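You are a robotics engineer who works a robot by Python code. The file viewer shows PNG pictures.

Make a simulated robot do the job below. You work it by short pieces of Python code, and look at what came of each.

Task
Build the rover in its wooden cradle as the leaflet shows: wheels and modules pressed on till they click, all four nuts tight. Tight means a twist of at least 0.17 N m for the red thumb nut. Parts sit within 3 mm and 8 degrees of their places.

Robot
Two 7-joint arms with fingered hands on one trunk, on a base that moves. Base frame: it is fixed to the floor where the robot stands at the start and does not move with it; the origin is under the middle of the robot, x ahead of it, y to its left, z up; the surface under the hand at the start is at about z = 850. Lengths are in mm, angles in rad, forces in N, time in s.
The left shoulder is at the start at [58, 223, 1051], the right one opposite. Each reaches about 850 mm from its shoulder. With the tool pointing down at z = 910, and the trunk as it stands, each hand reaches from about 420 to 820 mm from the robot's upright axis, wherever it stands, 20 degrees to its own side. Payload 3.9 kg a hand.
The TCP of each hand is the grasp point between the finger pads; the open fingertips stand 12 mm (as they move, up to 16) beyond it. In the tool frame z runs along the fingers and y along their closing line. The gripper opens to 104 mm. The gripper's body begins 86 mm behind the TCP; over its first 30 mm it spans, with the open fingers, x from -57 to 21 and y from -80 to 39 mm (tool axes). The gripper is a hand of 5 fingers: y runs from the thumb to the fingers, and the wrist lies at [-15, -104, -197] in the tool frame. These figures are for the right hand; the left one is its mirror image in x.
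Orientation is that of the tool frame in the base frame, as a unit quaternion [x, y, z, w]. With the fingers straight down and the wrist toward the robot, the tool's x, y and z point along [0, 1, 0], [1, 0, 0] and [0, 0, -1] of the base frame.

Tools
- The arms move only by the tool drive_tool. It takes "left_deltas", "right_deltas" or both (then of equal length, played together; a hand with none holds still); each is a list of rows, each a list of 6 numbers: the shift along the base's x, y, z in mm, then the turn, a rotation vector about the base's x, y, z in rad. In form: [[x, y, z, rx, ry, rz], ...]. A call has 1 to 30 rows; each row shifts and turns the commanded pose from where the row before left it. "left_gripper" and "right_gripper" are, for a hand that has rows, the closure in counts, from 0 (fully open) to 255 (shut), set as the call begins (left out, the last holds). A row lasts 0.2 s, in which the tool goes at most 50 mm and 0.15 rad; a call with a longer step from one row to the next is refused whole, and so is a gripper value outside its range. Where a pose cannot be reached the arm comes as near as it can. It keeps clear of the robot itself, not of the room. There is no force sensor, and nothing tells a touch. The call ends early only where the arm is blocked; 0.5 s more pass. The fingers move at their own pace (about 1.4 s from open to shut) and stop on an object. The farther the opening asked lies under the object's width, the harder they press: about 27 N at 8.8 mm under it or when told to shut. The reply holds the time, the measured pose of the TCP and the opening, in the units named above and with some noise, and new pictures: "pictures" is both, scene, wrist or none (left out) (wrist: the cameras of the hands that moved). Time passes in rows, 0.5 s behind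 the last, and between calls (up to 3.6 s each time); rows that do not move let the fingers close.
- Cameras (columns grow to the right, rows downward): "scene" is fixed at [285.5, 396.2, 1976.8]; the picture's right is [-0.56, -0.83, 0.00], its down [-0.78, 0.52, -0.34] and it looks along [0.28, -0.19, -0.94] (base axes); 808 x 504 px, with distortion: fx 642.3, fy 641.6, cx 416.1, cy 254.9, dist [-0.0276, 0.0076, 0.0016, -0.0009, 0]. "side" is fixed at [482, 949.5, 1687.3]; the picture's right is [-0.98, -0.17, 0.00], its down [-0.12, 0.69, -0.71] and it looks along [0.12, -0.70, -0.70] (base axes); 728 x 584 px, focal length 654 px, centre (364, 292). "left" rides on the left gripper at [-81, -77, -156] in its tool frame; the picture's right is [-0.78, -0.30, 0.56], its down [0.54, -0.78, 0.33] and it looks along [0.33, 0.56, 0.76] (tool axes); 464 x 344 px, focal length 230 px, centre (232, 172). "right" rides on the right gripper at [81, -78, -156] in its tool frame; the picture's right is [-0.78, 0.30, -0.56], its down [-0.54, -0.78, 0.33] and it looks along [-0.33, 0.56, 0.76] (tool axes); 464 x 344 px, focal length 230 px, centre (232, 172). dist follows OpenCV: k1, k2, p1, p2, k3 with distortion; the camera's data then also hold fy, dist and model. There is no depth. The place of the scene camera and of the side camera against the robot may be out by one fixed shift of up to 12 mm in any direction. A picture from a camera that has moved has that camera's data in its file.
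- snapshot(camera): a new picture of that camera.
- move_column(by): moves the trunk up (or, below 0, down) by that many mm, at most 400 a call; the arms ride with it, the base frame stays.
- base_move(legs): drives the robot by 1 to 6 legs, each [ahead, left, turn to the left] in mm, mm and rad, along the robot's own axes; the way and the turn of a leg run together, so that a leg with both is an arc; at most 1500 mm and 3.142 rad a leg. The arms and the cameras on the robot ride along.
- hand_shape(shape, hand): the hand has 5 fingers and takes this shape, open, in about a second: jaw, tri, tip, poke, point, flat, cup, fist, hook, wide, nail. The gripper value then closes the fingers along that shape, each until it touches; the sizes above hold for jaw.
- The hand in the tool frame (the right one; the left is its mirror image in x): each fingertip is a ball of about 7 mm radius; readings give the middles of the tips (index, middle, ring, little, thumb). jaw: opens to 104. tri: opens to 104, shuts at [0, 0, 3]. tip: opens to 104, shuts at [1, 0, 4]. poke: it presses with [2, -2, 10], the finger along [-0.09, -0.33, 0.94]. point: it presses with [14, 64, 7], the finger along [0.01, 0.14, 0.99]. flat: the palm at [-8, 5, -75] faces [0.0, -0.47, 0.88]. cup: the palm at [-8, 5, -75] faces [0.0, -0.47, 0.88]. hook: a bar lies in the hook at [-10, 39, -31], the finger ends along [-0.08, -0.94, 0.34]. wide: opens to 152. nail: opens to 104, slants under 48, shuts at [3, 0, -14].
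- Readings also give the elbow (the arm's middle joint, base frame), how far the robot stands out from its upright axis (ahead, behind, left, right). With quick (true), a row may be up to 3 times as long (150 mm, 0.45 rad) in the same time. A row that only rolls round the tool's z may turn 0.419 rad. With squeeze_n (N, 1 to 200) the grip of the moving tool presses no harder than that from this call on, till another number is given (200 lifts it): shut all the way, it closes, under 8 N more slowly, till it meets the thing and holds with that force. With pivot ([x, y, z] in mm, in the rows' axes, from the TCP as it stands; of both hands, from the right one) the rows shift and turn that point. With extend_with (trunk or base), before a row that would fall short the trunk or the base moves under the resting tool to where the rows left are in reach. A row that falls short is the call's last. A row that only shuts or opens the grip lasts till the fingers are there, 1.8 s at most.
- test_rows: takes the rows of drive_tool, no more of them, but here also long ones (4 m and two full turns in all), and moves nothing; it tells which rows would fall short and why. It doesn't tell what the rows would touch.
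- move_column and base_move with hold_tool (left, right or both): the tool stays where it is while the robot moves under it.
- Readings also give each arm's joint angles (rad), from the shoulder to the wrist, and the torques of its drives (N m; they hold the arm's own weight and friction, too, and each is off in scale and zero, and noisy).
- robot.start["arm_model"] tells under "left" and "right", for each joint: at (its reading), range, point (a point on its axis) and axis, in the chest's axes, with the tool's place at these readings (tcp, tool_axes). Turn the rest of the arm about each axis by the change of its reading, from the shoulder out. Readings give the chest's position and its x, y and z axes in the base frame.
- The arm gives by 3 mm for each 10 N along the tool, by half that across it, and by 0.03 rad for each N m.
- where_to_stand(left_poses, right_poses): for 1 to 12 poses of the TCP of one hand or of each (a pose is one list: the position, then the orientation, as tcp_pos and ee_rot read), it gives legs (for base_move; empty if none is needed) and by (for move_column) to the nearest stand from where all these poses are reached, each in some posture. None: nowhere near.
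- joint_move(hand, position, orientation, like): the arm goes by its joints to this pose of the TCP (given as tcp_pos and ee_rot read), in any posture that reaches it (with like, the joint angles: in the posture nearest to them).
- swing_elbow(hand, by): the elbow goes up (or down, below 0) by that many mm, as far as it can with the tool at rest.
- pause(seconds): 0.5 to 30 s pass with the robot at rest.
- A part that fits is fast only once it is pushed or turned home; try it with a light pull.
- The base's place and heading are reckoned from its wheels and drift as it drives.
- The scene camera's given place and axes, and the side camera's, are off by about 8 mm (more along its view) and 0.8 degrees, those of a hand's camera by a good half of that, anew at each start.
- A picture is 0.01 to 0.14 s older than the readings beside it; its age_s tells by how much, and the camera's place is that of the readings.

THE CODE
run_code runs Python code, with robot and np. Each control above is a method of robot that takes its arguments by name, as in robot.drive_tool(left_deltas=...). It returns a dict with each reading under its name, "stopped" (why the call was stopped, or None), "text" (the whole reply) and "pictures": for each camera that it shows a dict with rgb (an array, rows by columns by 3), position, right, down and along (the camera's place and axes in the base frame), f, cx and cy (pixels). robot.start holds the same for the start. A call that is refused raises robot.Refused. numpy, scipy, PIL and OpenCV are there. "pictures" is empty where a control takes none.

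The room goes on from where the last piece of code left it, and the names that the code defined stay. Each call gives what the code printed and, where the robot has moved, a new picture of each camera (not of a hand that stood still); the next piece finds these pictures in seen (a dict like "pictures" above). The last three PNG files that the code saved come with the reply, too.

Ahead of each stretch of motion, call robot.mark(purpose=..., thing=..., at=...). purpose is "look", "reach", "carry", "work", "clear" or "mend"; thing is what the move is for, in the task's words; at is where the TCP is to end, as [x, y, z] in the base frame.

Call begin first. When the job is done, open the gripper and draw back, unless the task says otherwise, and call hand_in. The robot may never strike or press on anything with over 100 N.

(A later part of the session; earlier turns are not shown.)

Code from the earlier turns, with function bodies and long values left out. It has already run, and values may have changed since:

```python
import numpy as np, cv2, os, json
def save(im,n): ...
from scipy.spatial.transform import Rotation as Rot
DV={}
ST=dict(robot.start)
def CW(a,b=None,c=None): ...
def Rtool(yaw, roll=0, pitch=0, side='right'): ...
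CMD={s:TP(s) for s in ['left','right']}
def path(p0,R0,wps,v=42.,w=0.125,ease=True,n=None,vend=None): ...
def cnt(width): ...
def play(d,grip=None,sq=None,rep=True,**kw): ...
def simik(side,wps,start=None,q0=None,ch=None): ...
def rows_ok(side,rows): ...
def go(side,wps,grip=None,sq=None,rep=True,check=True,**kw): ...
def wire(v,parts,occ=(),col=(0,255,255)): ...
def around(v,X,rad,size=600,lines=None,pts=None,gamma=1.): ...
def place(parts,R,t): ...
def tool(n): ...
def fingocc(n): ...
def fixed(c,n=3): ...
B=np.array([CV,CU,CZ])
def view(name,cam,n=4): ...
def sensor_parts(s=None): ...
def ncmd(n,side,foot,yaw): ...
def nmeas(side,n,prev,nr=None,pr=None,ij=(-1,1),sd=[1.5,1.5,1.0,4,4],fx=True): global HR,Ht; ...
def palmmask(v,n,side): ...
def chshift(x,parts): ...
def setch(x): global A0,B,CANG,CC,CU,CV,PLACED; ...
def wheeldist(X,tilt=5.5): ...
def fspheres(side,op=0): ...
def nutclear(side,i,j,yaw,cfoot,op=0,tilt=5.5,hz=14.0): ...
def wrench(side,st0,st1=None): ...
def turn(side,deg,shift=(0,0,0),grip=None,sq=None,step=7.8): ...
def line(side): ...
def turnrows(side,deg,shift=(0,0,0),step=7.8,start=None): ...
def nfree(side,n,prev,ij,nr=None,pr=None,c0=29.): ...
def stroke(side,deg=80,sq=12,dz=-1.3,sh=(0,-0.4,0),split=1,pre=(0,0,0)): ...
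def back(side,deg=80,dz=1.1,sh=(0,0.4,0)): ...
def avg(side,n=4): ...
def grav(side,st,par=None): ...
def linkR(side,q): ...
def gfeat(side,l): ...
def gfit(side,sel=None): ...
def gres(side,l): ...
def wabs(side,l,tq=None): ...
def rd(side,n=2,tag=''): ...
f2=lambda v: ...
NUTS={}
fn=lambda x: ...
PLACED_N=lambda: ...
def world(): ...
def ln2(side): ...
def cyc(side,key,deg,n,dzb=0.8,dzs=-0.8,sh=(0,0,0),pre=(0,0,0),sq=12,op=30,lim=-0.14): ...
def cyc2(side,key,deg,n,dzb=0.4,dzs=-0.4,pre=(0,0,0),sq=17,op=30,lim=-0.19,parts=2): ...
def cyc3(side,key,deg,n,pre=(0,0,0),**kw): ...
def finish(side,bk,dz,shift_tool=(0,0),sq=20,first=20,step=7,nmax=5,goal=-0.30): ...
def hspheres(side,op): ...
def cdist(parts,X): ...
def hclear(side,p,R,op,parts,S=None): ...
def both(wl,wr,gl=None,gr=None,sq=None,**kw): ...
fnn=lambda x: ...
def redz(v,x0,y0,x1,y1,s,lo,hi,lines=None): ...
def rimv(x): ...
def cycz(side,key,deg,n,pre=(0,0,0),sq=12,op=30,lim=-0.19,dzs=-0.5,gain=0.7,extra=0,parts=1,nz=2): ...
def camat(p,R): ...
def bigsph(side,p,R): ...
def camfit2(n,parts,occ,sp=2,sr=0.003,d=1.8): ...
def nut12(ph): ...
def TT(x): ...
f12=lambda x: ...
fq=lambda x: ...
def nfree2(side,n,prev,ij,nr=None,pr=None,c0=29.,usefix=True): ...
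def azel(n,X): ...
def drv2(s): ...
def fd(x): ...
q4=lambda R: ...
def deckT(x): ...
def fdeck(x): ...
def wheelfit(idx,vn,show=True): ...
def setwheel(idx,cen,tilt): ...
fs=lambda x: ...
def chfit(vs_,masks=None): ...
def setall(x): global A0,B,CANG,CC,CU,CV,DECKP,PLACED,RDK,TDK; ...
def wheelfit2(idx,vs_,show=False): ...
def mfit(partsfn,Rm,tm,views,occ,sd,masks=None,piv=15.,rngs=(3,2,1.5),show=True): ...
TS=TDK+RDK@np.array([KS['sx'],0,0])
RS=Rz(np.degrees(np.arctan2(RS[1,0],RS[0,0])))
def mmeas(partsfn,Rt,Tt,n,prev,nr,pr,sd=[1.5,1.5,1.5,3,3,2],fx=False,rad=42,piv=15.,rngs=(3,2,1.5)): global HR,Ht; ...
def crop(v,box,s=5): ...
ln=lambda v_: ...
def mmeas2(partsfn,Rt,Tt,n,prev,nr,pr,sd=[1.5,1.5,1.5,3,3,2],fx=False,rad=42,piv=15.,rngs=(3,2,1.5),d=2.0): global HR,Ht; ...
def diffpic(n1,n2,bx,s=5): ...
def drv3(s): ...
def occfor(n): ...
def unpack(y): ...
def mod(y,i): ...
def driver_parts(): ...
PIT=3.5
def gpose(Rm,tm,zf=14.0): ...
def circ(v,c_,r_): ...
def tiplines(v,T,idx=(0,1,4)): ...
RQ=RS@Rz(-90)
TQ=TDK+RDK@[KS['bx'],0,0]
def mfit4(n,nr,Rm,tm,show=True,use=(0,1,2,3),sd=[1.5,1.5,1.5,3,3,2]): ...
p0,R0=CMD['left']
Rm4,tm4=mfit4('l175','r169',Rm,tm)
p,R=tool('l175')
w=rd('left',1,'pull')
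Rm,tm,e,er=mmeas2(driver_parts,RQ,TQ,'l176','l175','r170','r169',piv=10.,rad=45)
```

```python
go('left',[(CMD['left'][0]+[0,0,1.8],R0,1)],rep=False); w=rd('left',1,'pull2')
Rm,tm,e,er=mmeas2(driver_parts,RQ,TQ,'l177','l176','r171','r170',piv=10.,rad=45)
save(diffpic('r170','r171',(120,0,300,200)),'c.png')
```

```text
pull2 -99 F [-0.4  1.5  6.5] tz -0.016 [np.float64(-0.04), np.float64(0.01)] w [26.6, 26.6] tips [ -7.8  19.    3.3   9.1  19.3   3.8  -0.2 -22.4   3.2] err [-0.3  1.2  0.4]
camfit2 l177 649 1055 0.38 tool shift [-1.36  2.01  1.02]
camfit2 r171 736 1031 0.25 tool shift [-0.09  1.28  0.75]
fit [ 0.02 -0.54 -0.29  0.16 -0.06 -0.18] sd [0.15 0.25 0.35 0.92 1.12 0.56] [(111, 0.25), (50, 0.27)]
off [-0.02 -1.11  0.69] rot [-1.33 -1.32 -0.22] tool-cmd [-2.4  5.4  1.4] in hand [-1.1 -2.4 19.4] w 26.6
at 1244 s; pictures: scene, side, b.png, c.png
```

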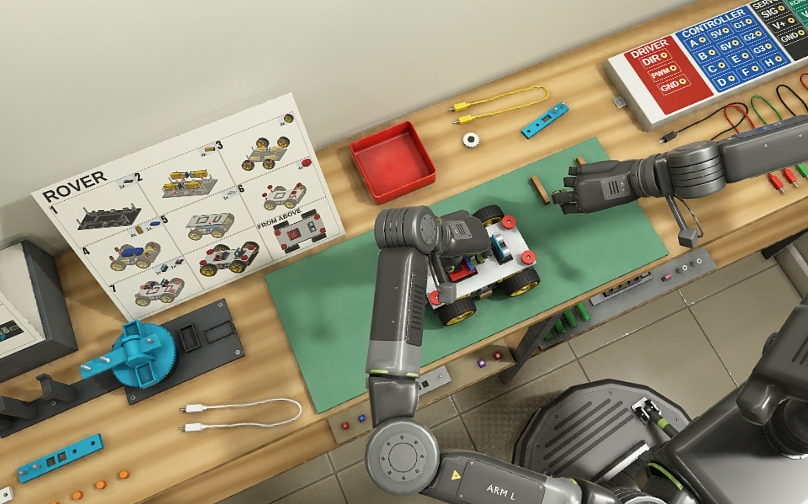

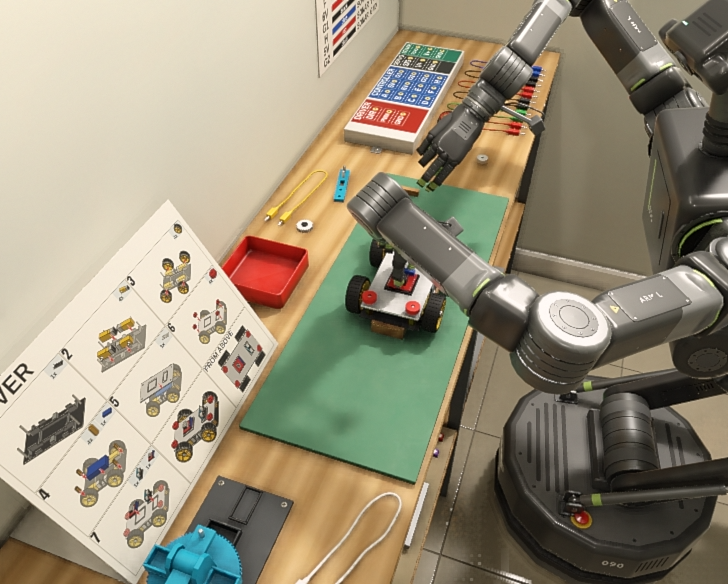

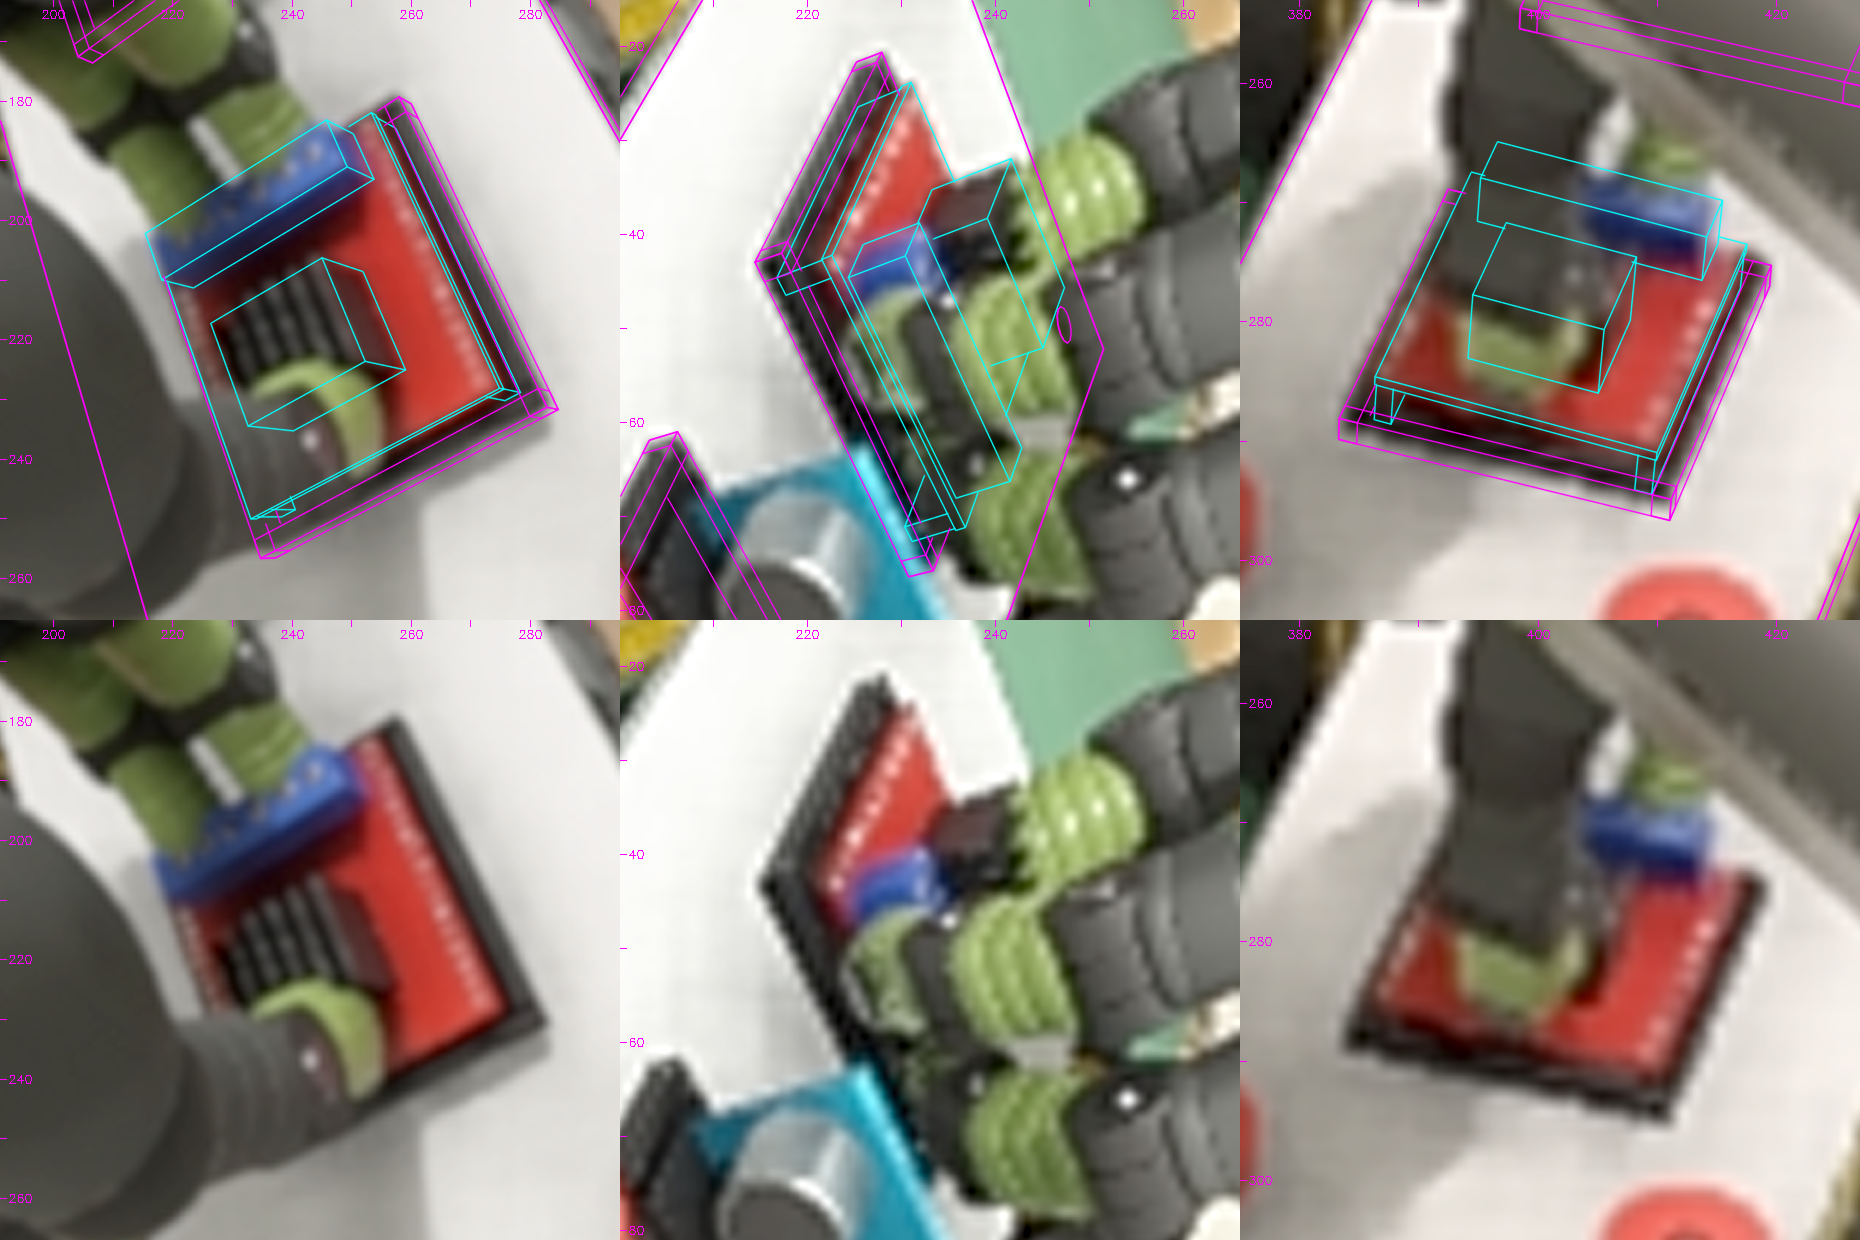

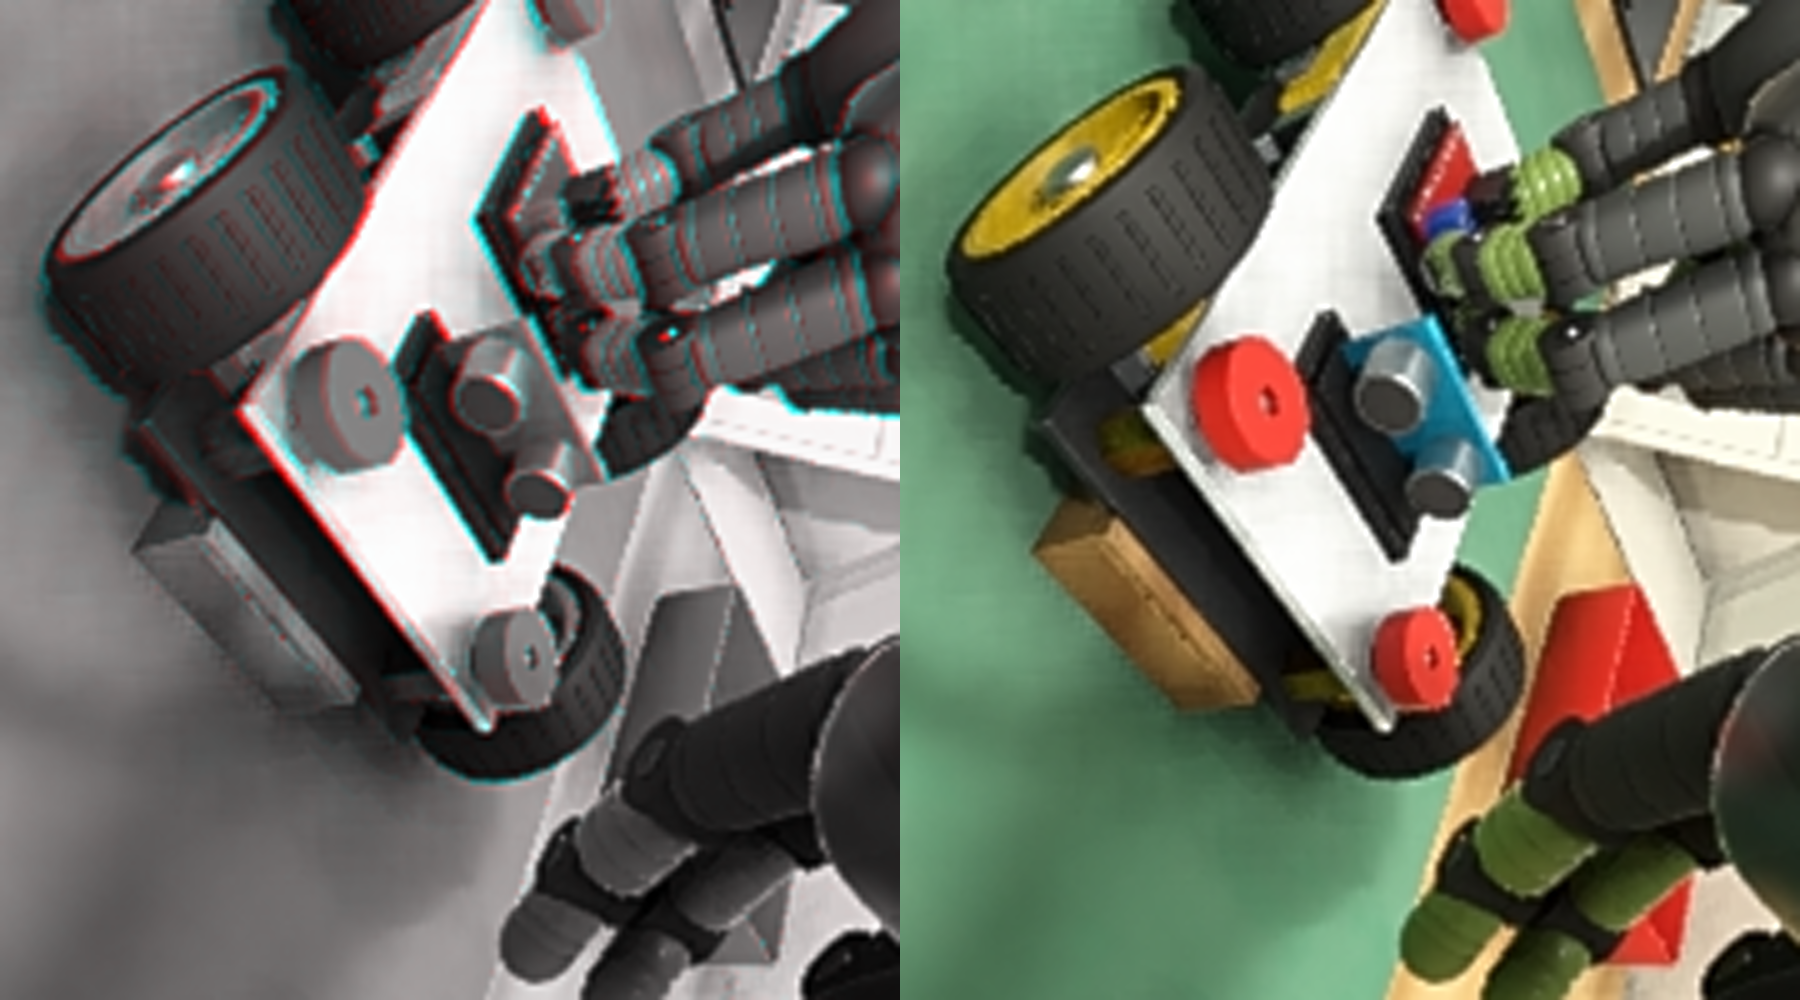

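```python
go('left',[(CMD['left'][0]-[0,0,5.0],R0,2)],rep=False); w=ln2('left')
p1=CMD['left'][0]
robot.mark(purpose='clear',thing='driver module',at=(p1+[0,0,70]).tolist())
play({'left':np.zeros((3,6))},{'left':cnt(50)},rep=False); w=ln2('left')
assert ST['left_width']>42
go('left',[(p1+[0,0,25],R0,2),(p1+[0,0,70],R0,2)],rep=False); w=ln2('left')
NUTS['driver']=place(driver_parts(),RQ,TQ)
view('l178','left',8); DV['l178']=DV['l174'].copy(); vl=camfit2('l178',world(),fingocc('l178'),d=2.0)
view('r172','right',8); DV['r172']=DV['r168'].copy(); vr=camfit2('r172',world(),fingocc('l178'),d=1.5)
vs_,vc_=fixed('side',8),fixed('scene',8)
Wn=[p for p in world() if not any(p is q for q in NUTS['driver'])]
Rm,tm=mfit(driver_parts,RQ,TQ,[vl,vr,vs_],fingocc('l178')+Wn,[1.5,1.5,1.5,3,3,2],piv=10.)
print('driver',(B@(tm-TQ)).round(2),np.degrees(B@Rot.from_matrix(Rm@RQ.T).as_rotvec()).round(2))
save(np.hstack([around(v_,CW(0,0,27),125,900,lines=wire(v_,world()),gamma=.75) for v_ in (vl,vr)]),'b.png')
save(np.hstack([around(v_,CW(0,0,27),125,900,gamma=.75) for v_ in (vl,vr)]),'c.png')
```

```text
1245.2 -99 F [-1.4  0.6 -1. ] tz 0.00 w 26.1 tips [ -9.5  18.2   9.3  18.8  -0.2 -22.4] err [-0.2  1.9  3.7] 
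1246.9 -99 F [-0.   0.4  0.6] tz 0.02 w 50.0 tips [ -9.6  31.3   8.8  33.1  -0.6 -32.7] err [-0.   1.9  2.4] 
1248.4 -99 F [-0.3  0.2  0.6] tz -0.00 w 50.0 tips [ -9.6  31.3   8.8  33.1  -0.6 -32.7] err [-0.9  2.6  3. ] 
camfit2 l178 908 1260 0.25 tool shift [-0.2  -0.63 -0.01]
camfit2 r172 945 1255 0.25 tool shift [1.   0.82 0.15]
fit [-0.24 -0.33 -0.32 -1.8   0.57 -0.35] sd [0.13 0.16 0.19 0.64 0.67 0.48] [(149, 0.24), (113, 0.27), (84, 0.36)]
driver [-0.34 -0.64 -0.32] [-1.8   0.57 -0.35]
at 1248 s; pictures: scene, left, side, b.png, c.png
```

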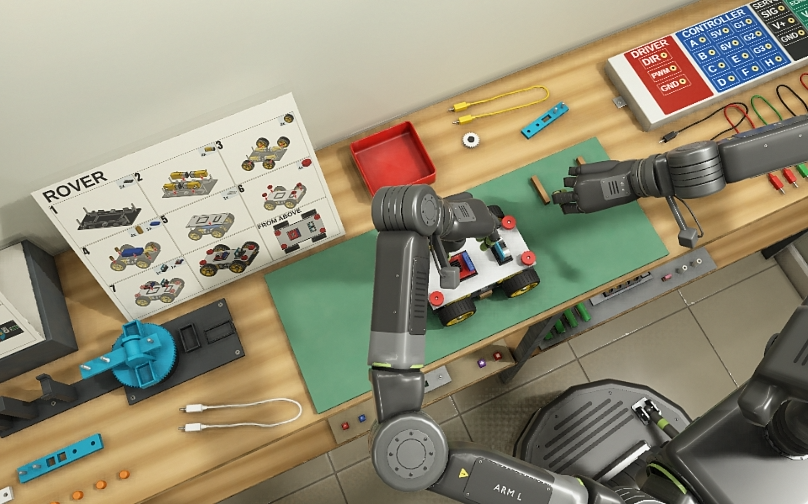

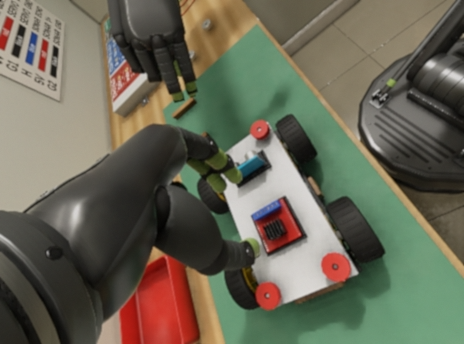

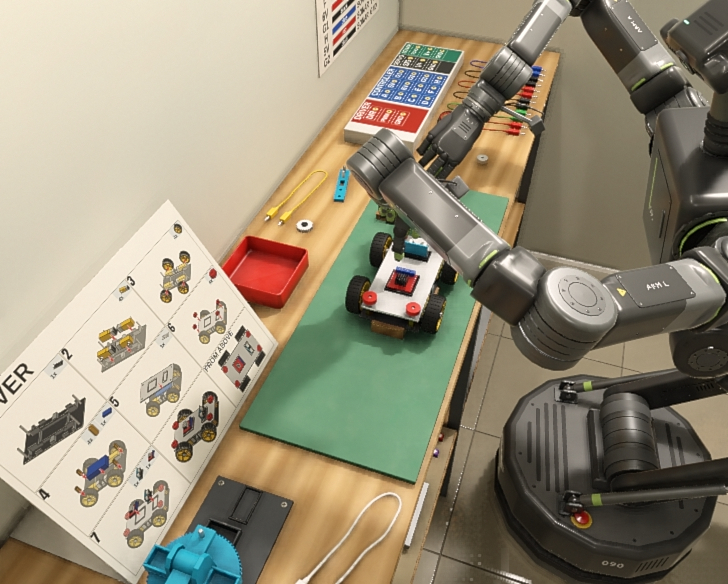

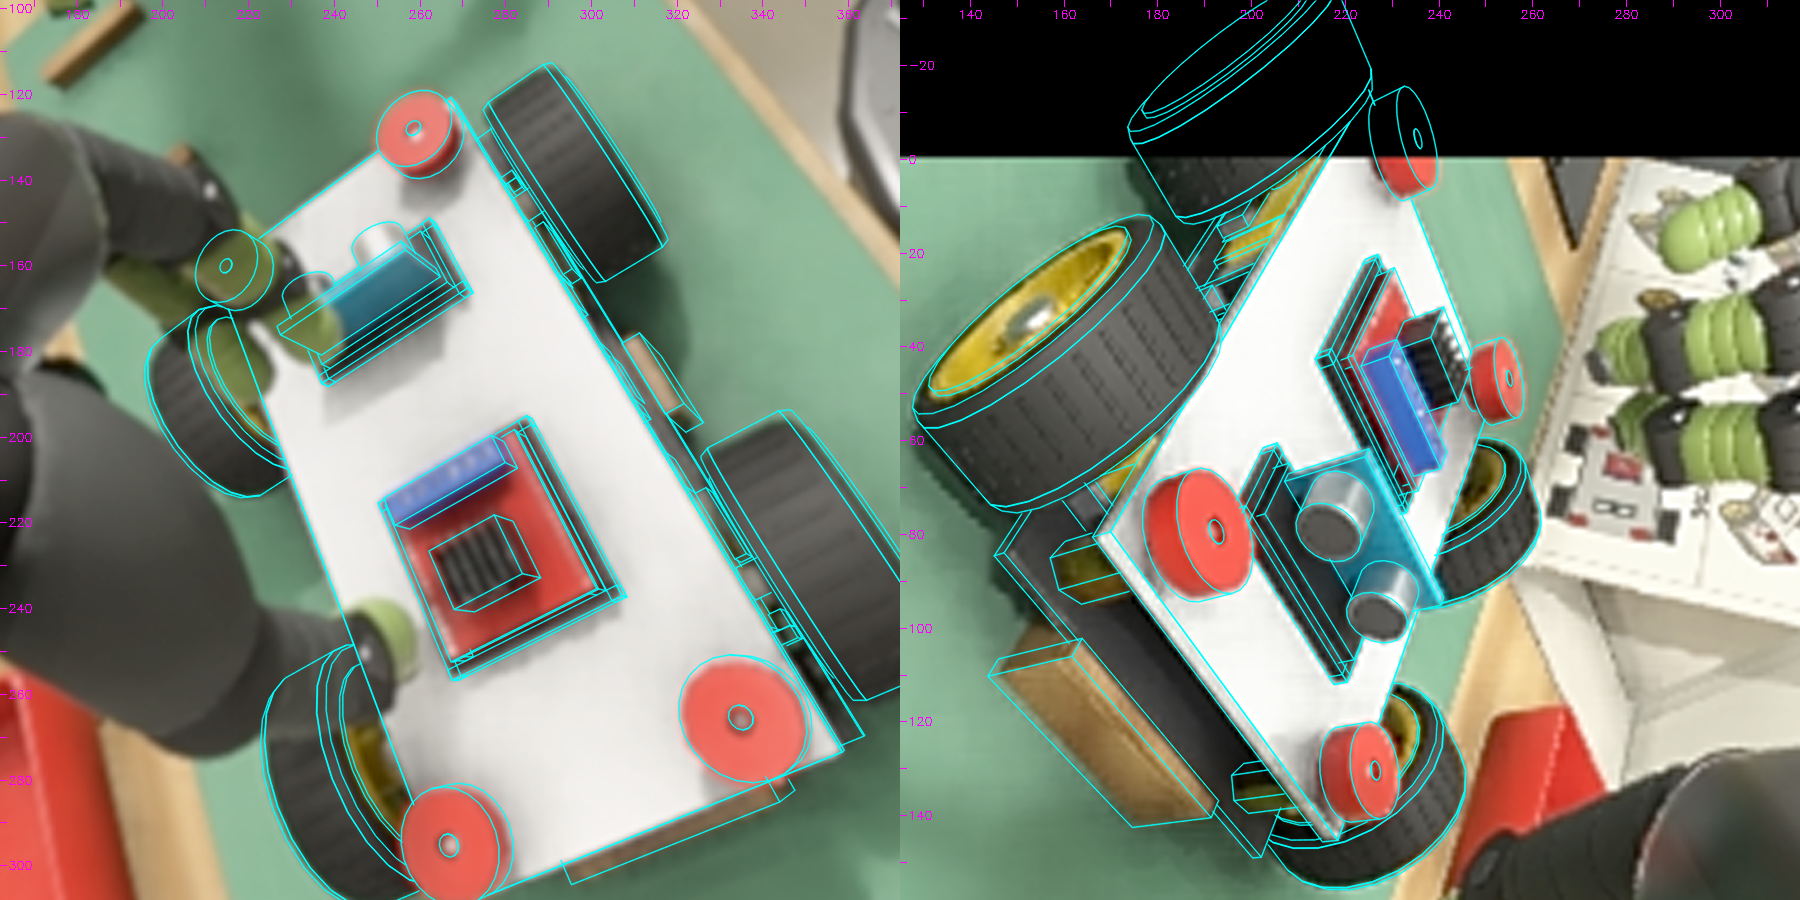

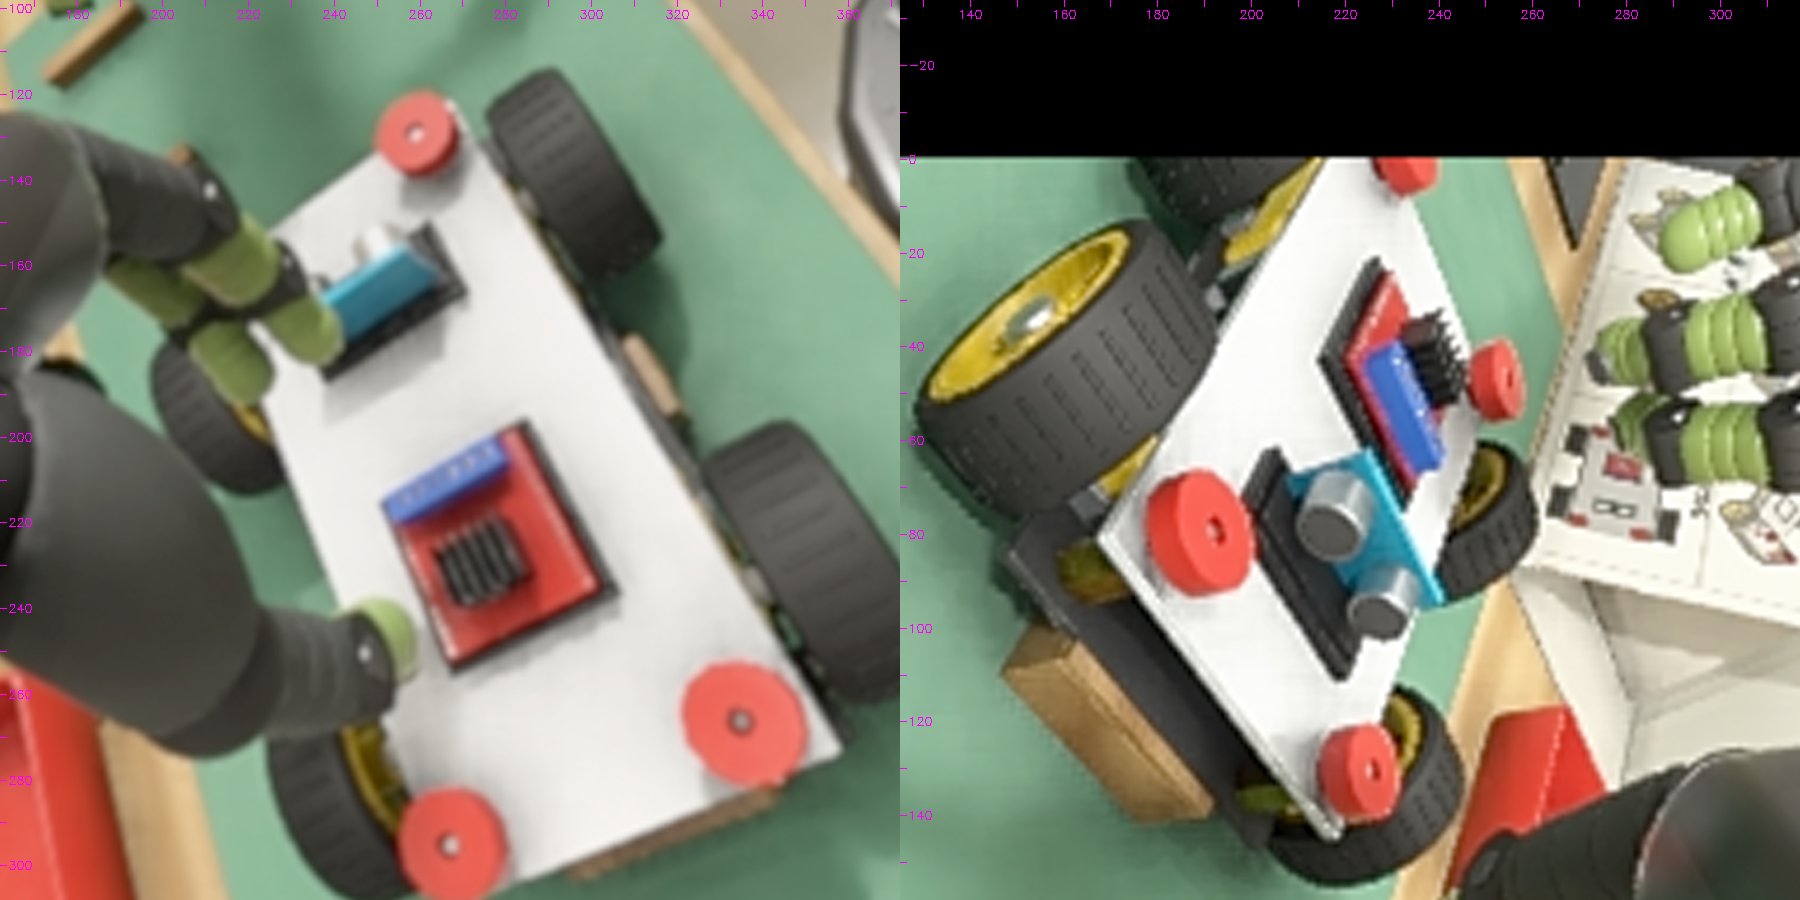

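```python
x=chfit([vs_]); 
for idx,nm in((24,'FR'),(29,'FL'),(34,'NR'),(39,'NL')):
    print(nm,end=' ')
    try: wheelfit2(idx,[vl,vr,vs_,vc_])
    except Exception as e_: print('err',e_)
Wn=[p for p in world() if not any(p is q for q in NUTS['sensor'])]
Rm,tm=mfit(sensor_parts,RS,TS,[vl,vr,vc_],fingocc('l178')+Wn,[1.5,1.5,1.5,3,3,2])
print('sensor',(B@(tm-TS)).round(2),np.degrees(B@Rot.from_matrix(Rm@RS.T).as_rotvec()).round(2))
```

```text
fit [-0.42  1.13  0.1 ] sd [0.09 0.16 0.09] [(1004, 0.37)]
FR   centre [ 67.2 -60.7  10.5] tilt down 2.8 toe -0.7
FL   centre [66.8 62.1  9.9] tilt down 3.9 toe -0.4
NR   centre [-66.7 -61.4  10.3] tilt down 2.3 toe -0.2
NL   centre [-66.9  62.7  10.1] tilt down 1.8 toe 0.3
fit [ 0.35  0.52 -0.76  0.09  0.07  0.17] sd [0.23 0.23 0.18 0.95 0.77 0.86] [(52, 0.22), (119, 0.25), (47, 0.17)]
sensor [ 0.34  0.55 -0.76] [0.09 0.07 0.17]
at 1248 s; pictures: none, as the robot has not moved
```

```python
wl=[(np.array([490,290,1040.]),Rtool(-65,0,PIT,'left'))]
wr=[(np.array([520,-200,1030.]),Rtool(65,20,0,'right'))]
simik('left',wl); simik('right',wr)
rl=path(*CMD['left'],wl,n=7)[0]; rr=path(*CMD['right'],wr,n=7)[0]
tl,tr=rows_ok('left',rl),rows_ok('right',rr); print(tl,tr)
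if tl.startswith('every row') and tr.startswith('every row'):
    robot.mark(purpose='clear',thing='rover',at=[490,290,1040])
    play({'left':rl,'right':rr},{'left':0,'right':0})
    vs_,vc_=fixed('side',8),fixed('scene',8)
    save(np.hstack([around(v_,CW(0,0,15),135,900,gamma=.8) for v_ in (vs_,vc_)]),'b.png')
    P0=robot.start['pictures']
    save(np.vstack([np.hstack([P0['scene']['rgb'],np.clip(vc_['rgb'],0,255).astype(np.uint8)]) if P0['scene']['rgb'].shape==vc_['rgb'].shape else P0['scene']['rgb']]),'c.png')
    save(np.hstack([P0['side']['rgb'],np.clip(vs_['rgb'],0,255).astype(np.uint8)]),'a.png')
```

```text
[ 490.  290. 1040.] q [ 2.22  1.21 -1.56  1.65  2.13 -1.53 -0.57] err 0.0 0.000 elbow [ 216.  491. 1110.] wrist [ 465.  380. 1243.]
[ 520. -200. 1030.] q [ 2.61  0.94 -2.06  2.01  1.9  -0.9  -0.23] err 0.0 0.000 elbow [ 239. -509. 1201.] wrist [ 427. -272. 1220.]
every row is in reach every row is in reach
left t=1251.0 at [ 487.81  290.83 1044.43] err [-2.19  0.83  4.43] rot err [-0.04  0.27  0.02] read-cam [-2.31  1.07  0.77] w 97.2 stop None
right t=1251.0 at [ 520.25 -199.9  1027.74] err [ 0.25  0.1  -2.26] rot err [ 0.1  -0.08 -0.33] read-cam [-0.55 -1.5  -0.04] w 103.4 stop None
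at 1261 s; pictures: scene, right, left, side, b.png, c.png, a.png
```

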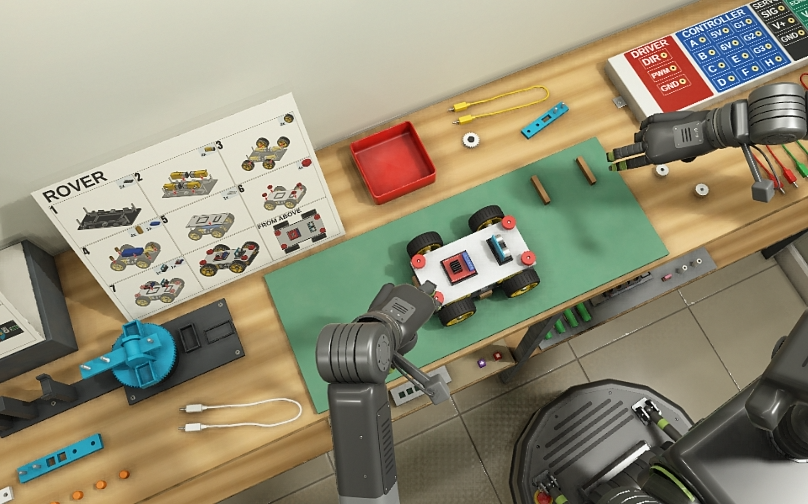

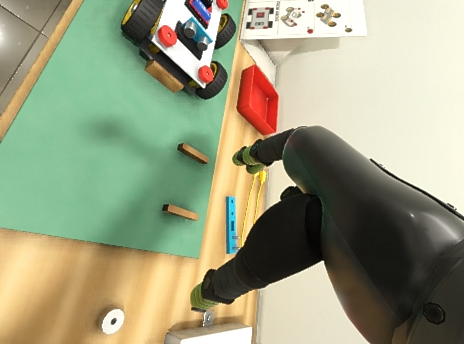

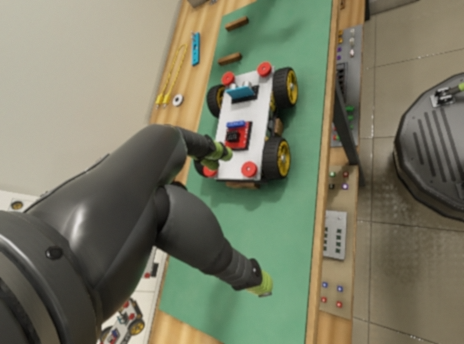

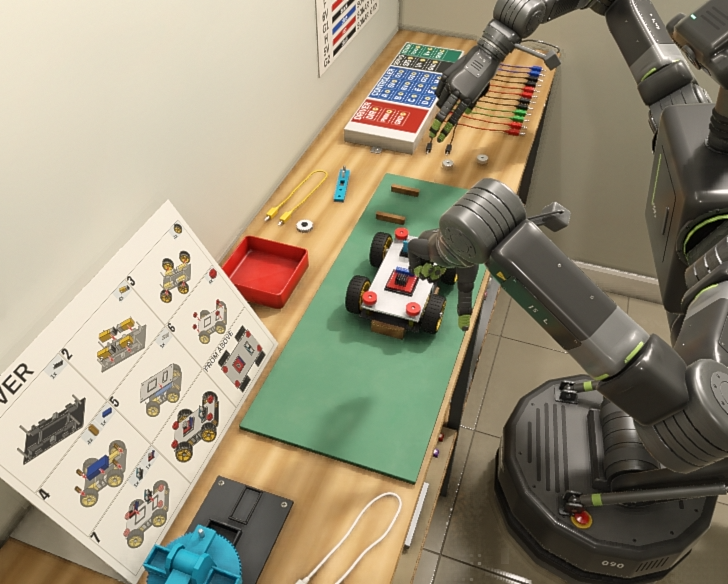

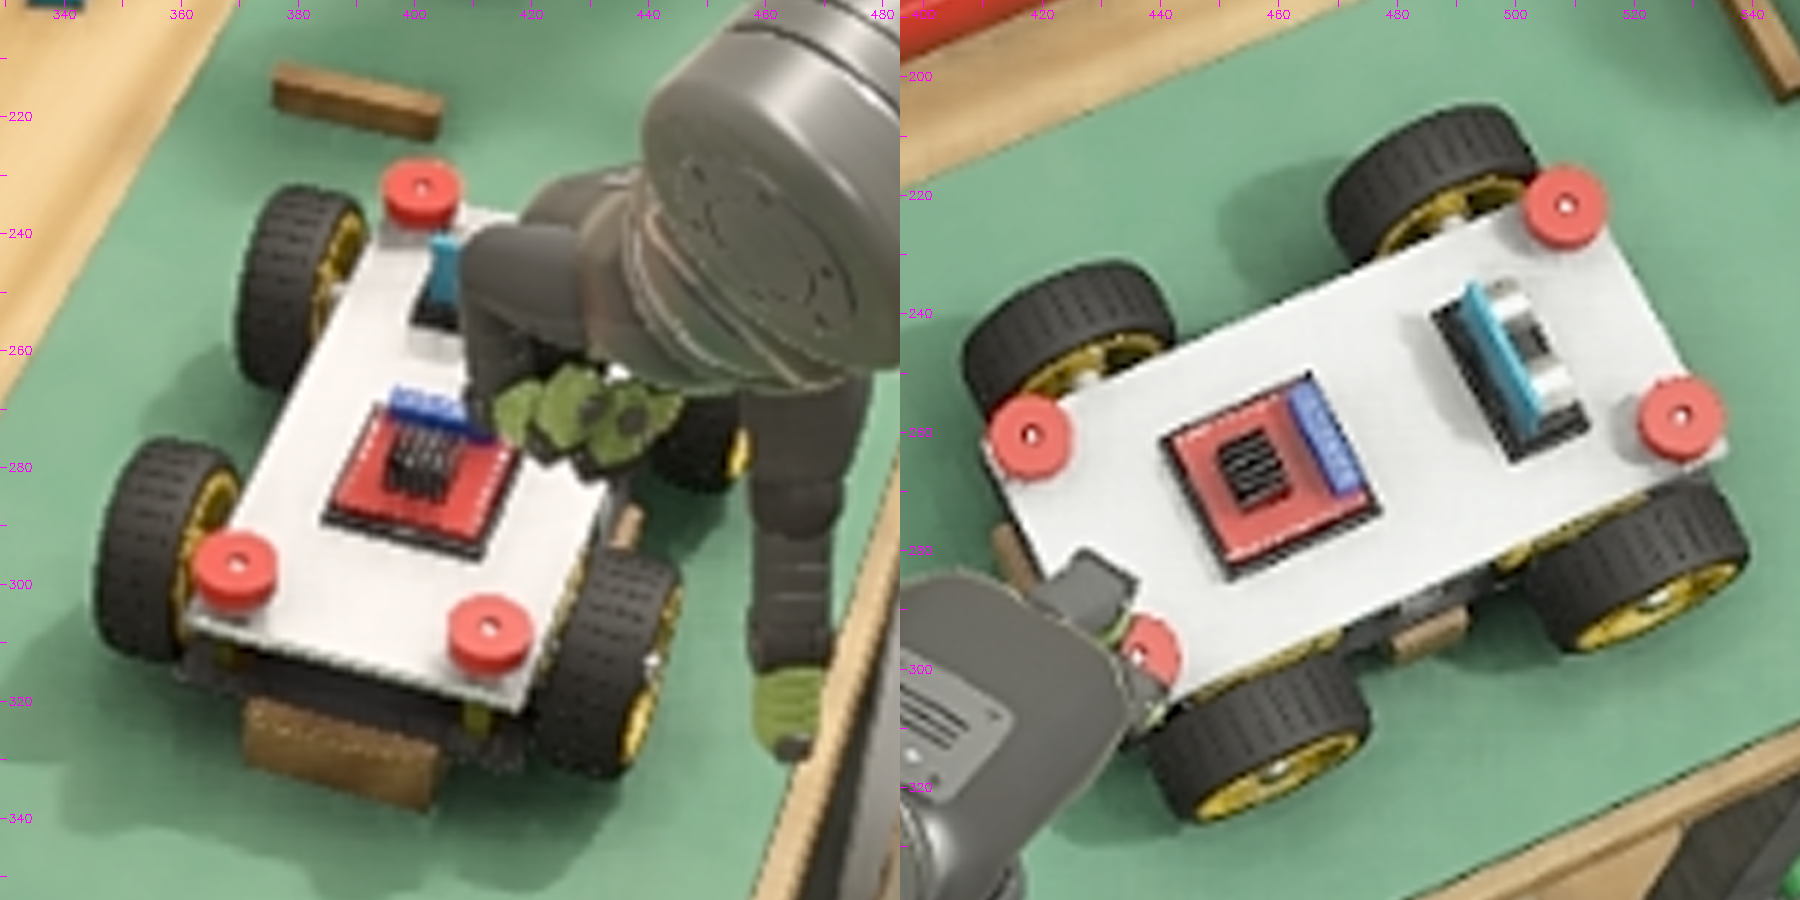

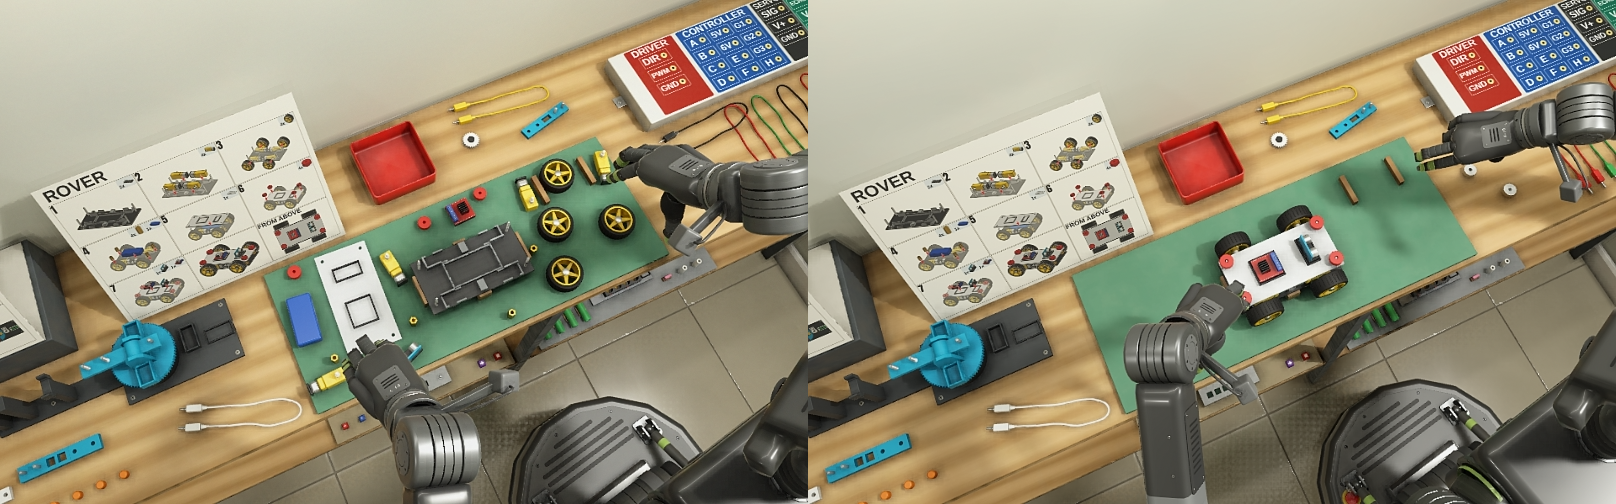

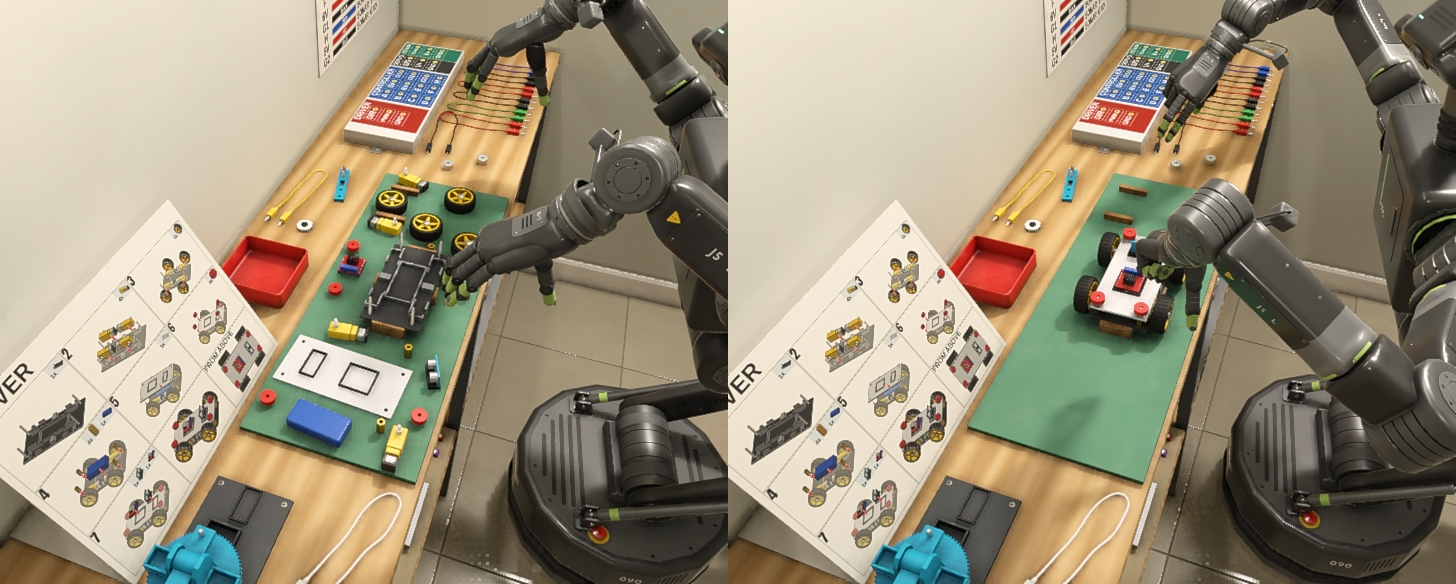

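Request:
hand_in()

```text
Handed in.
```

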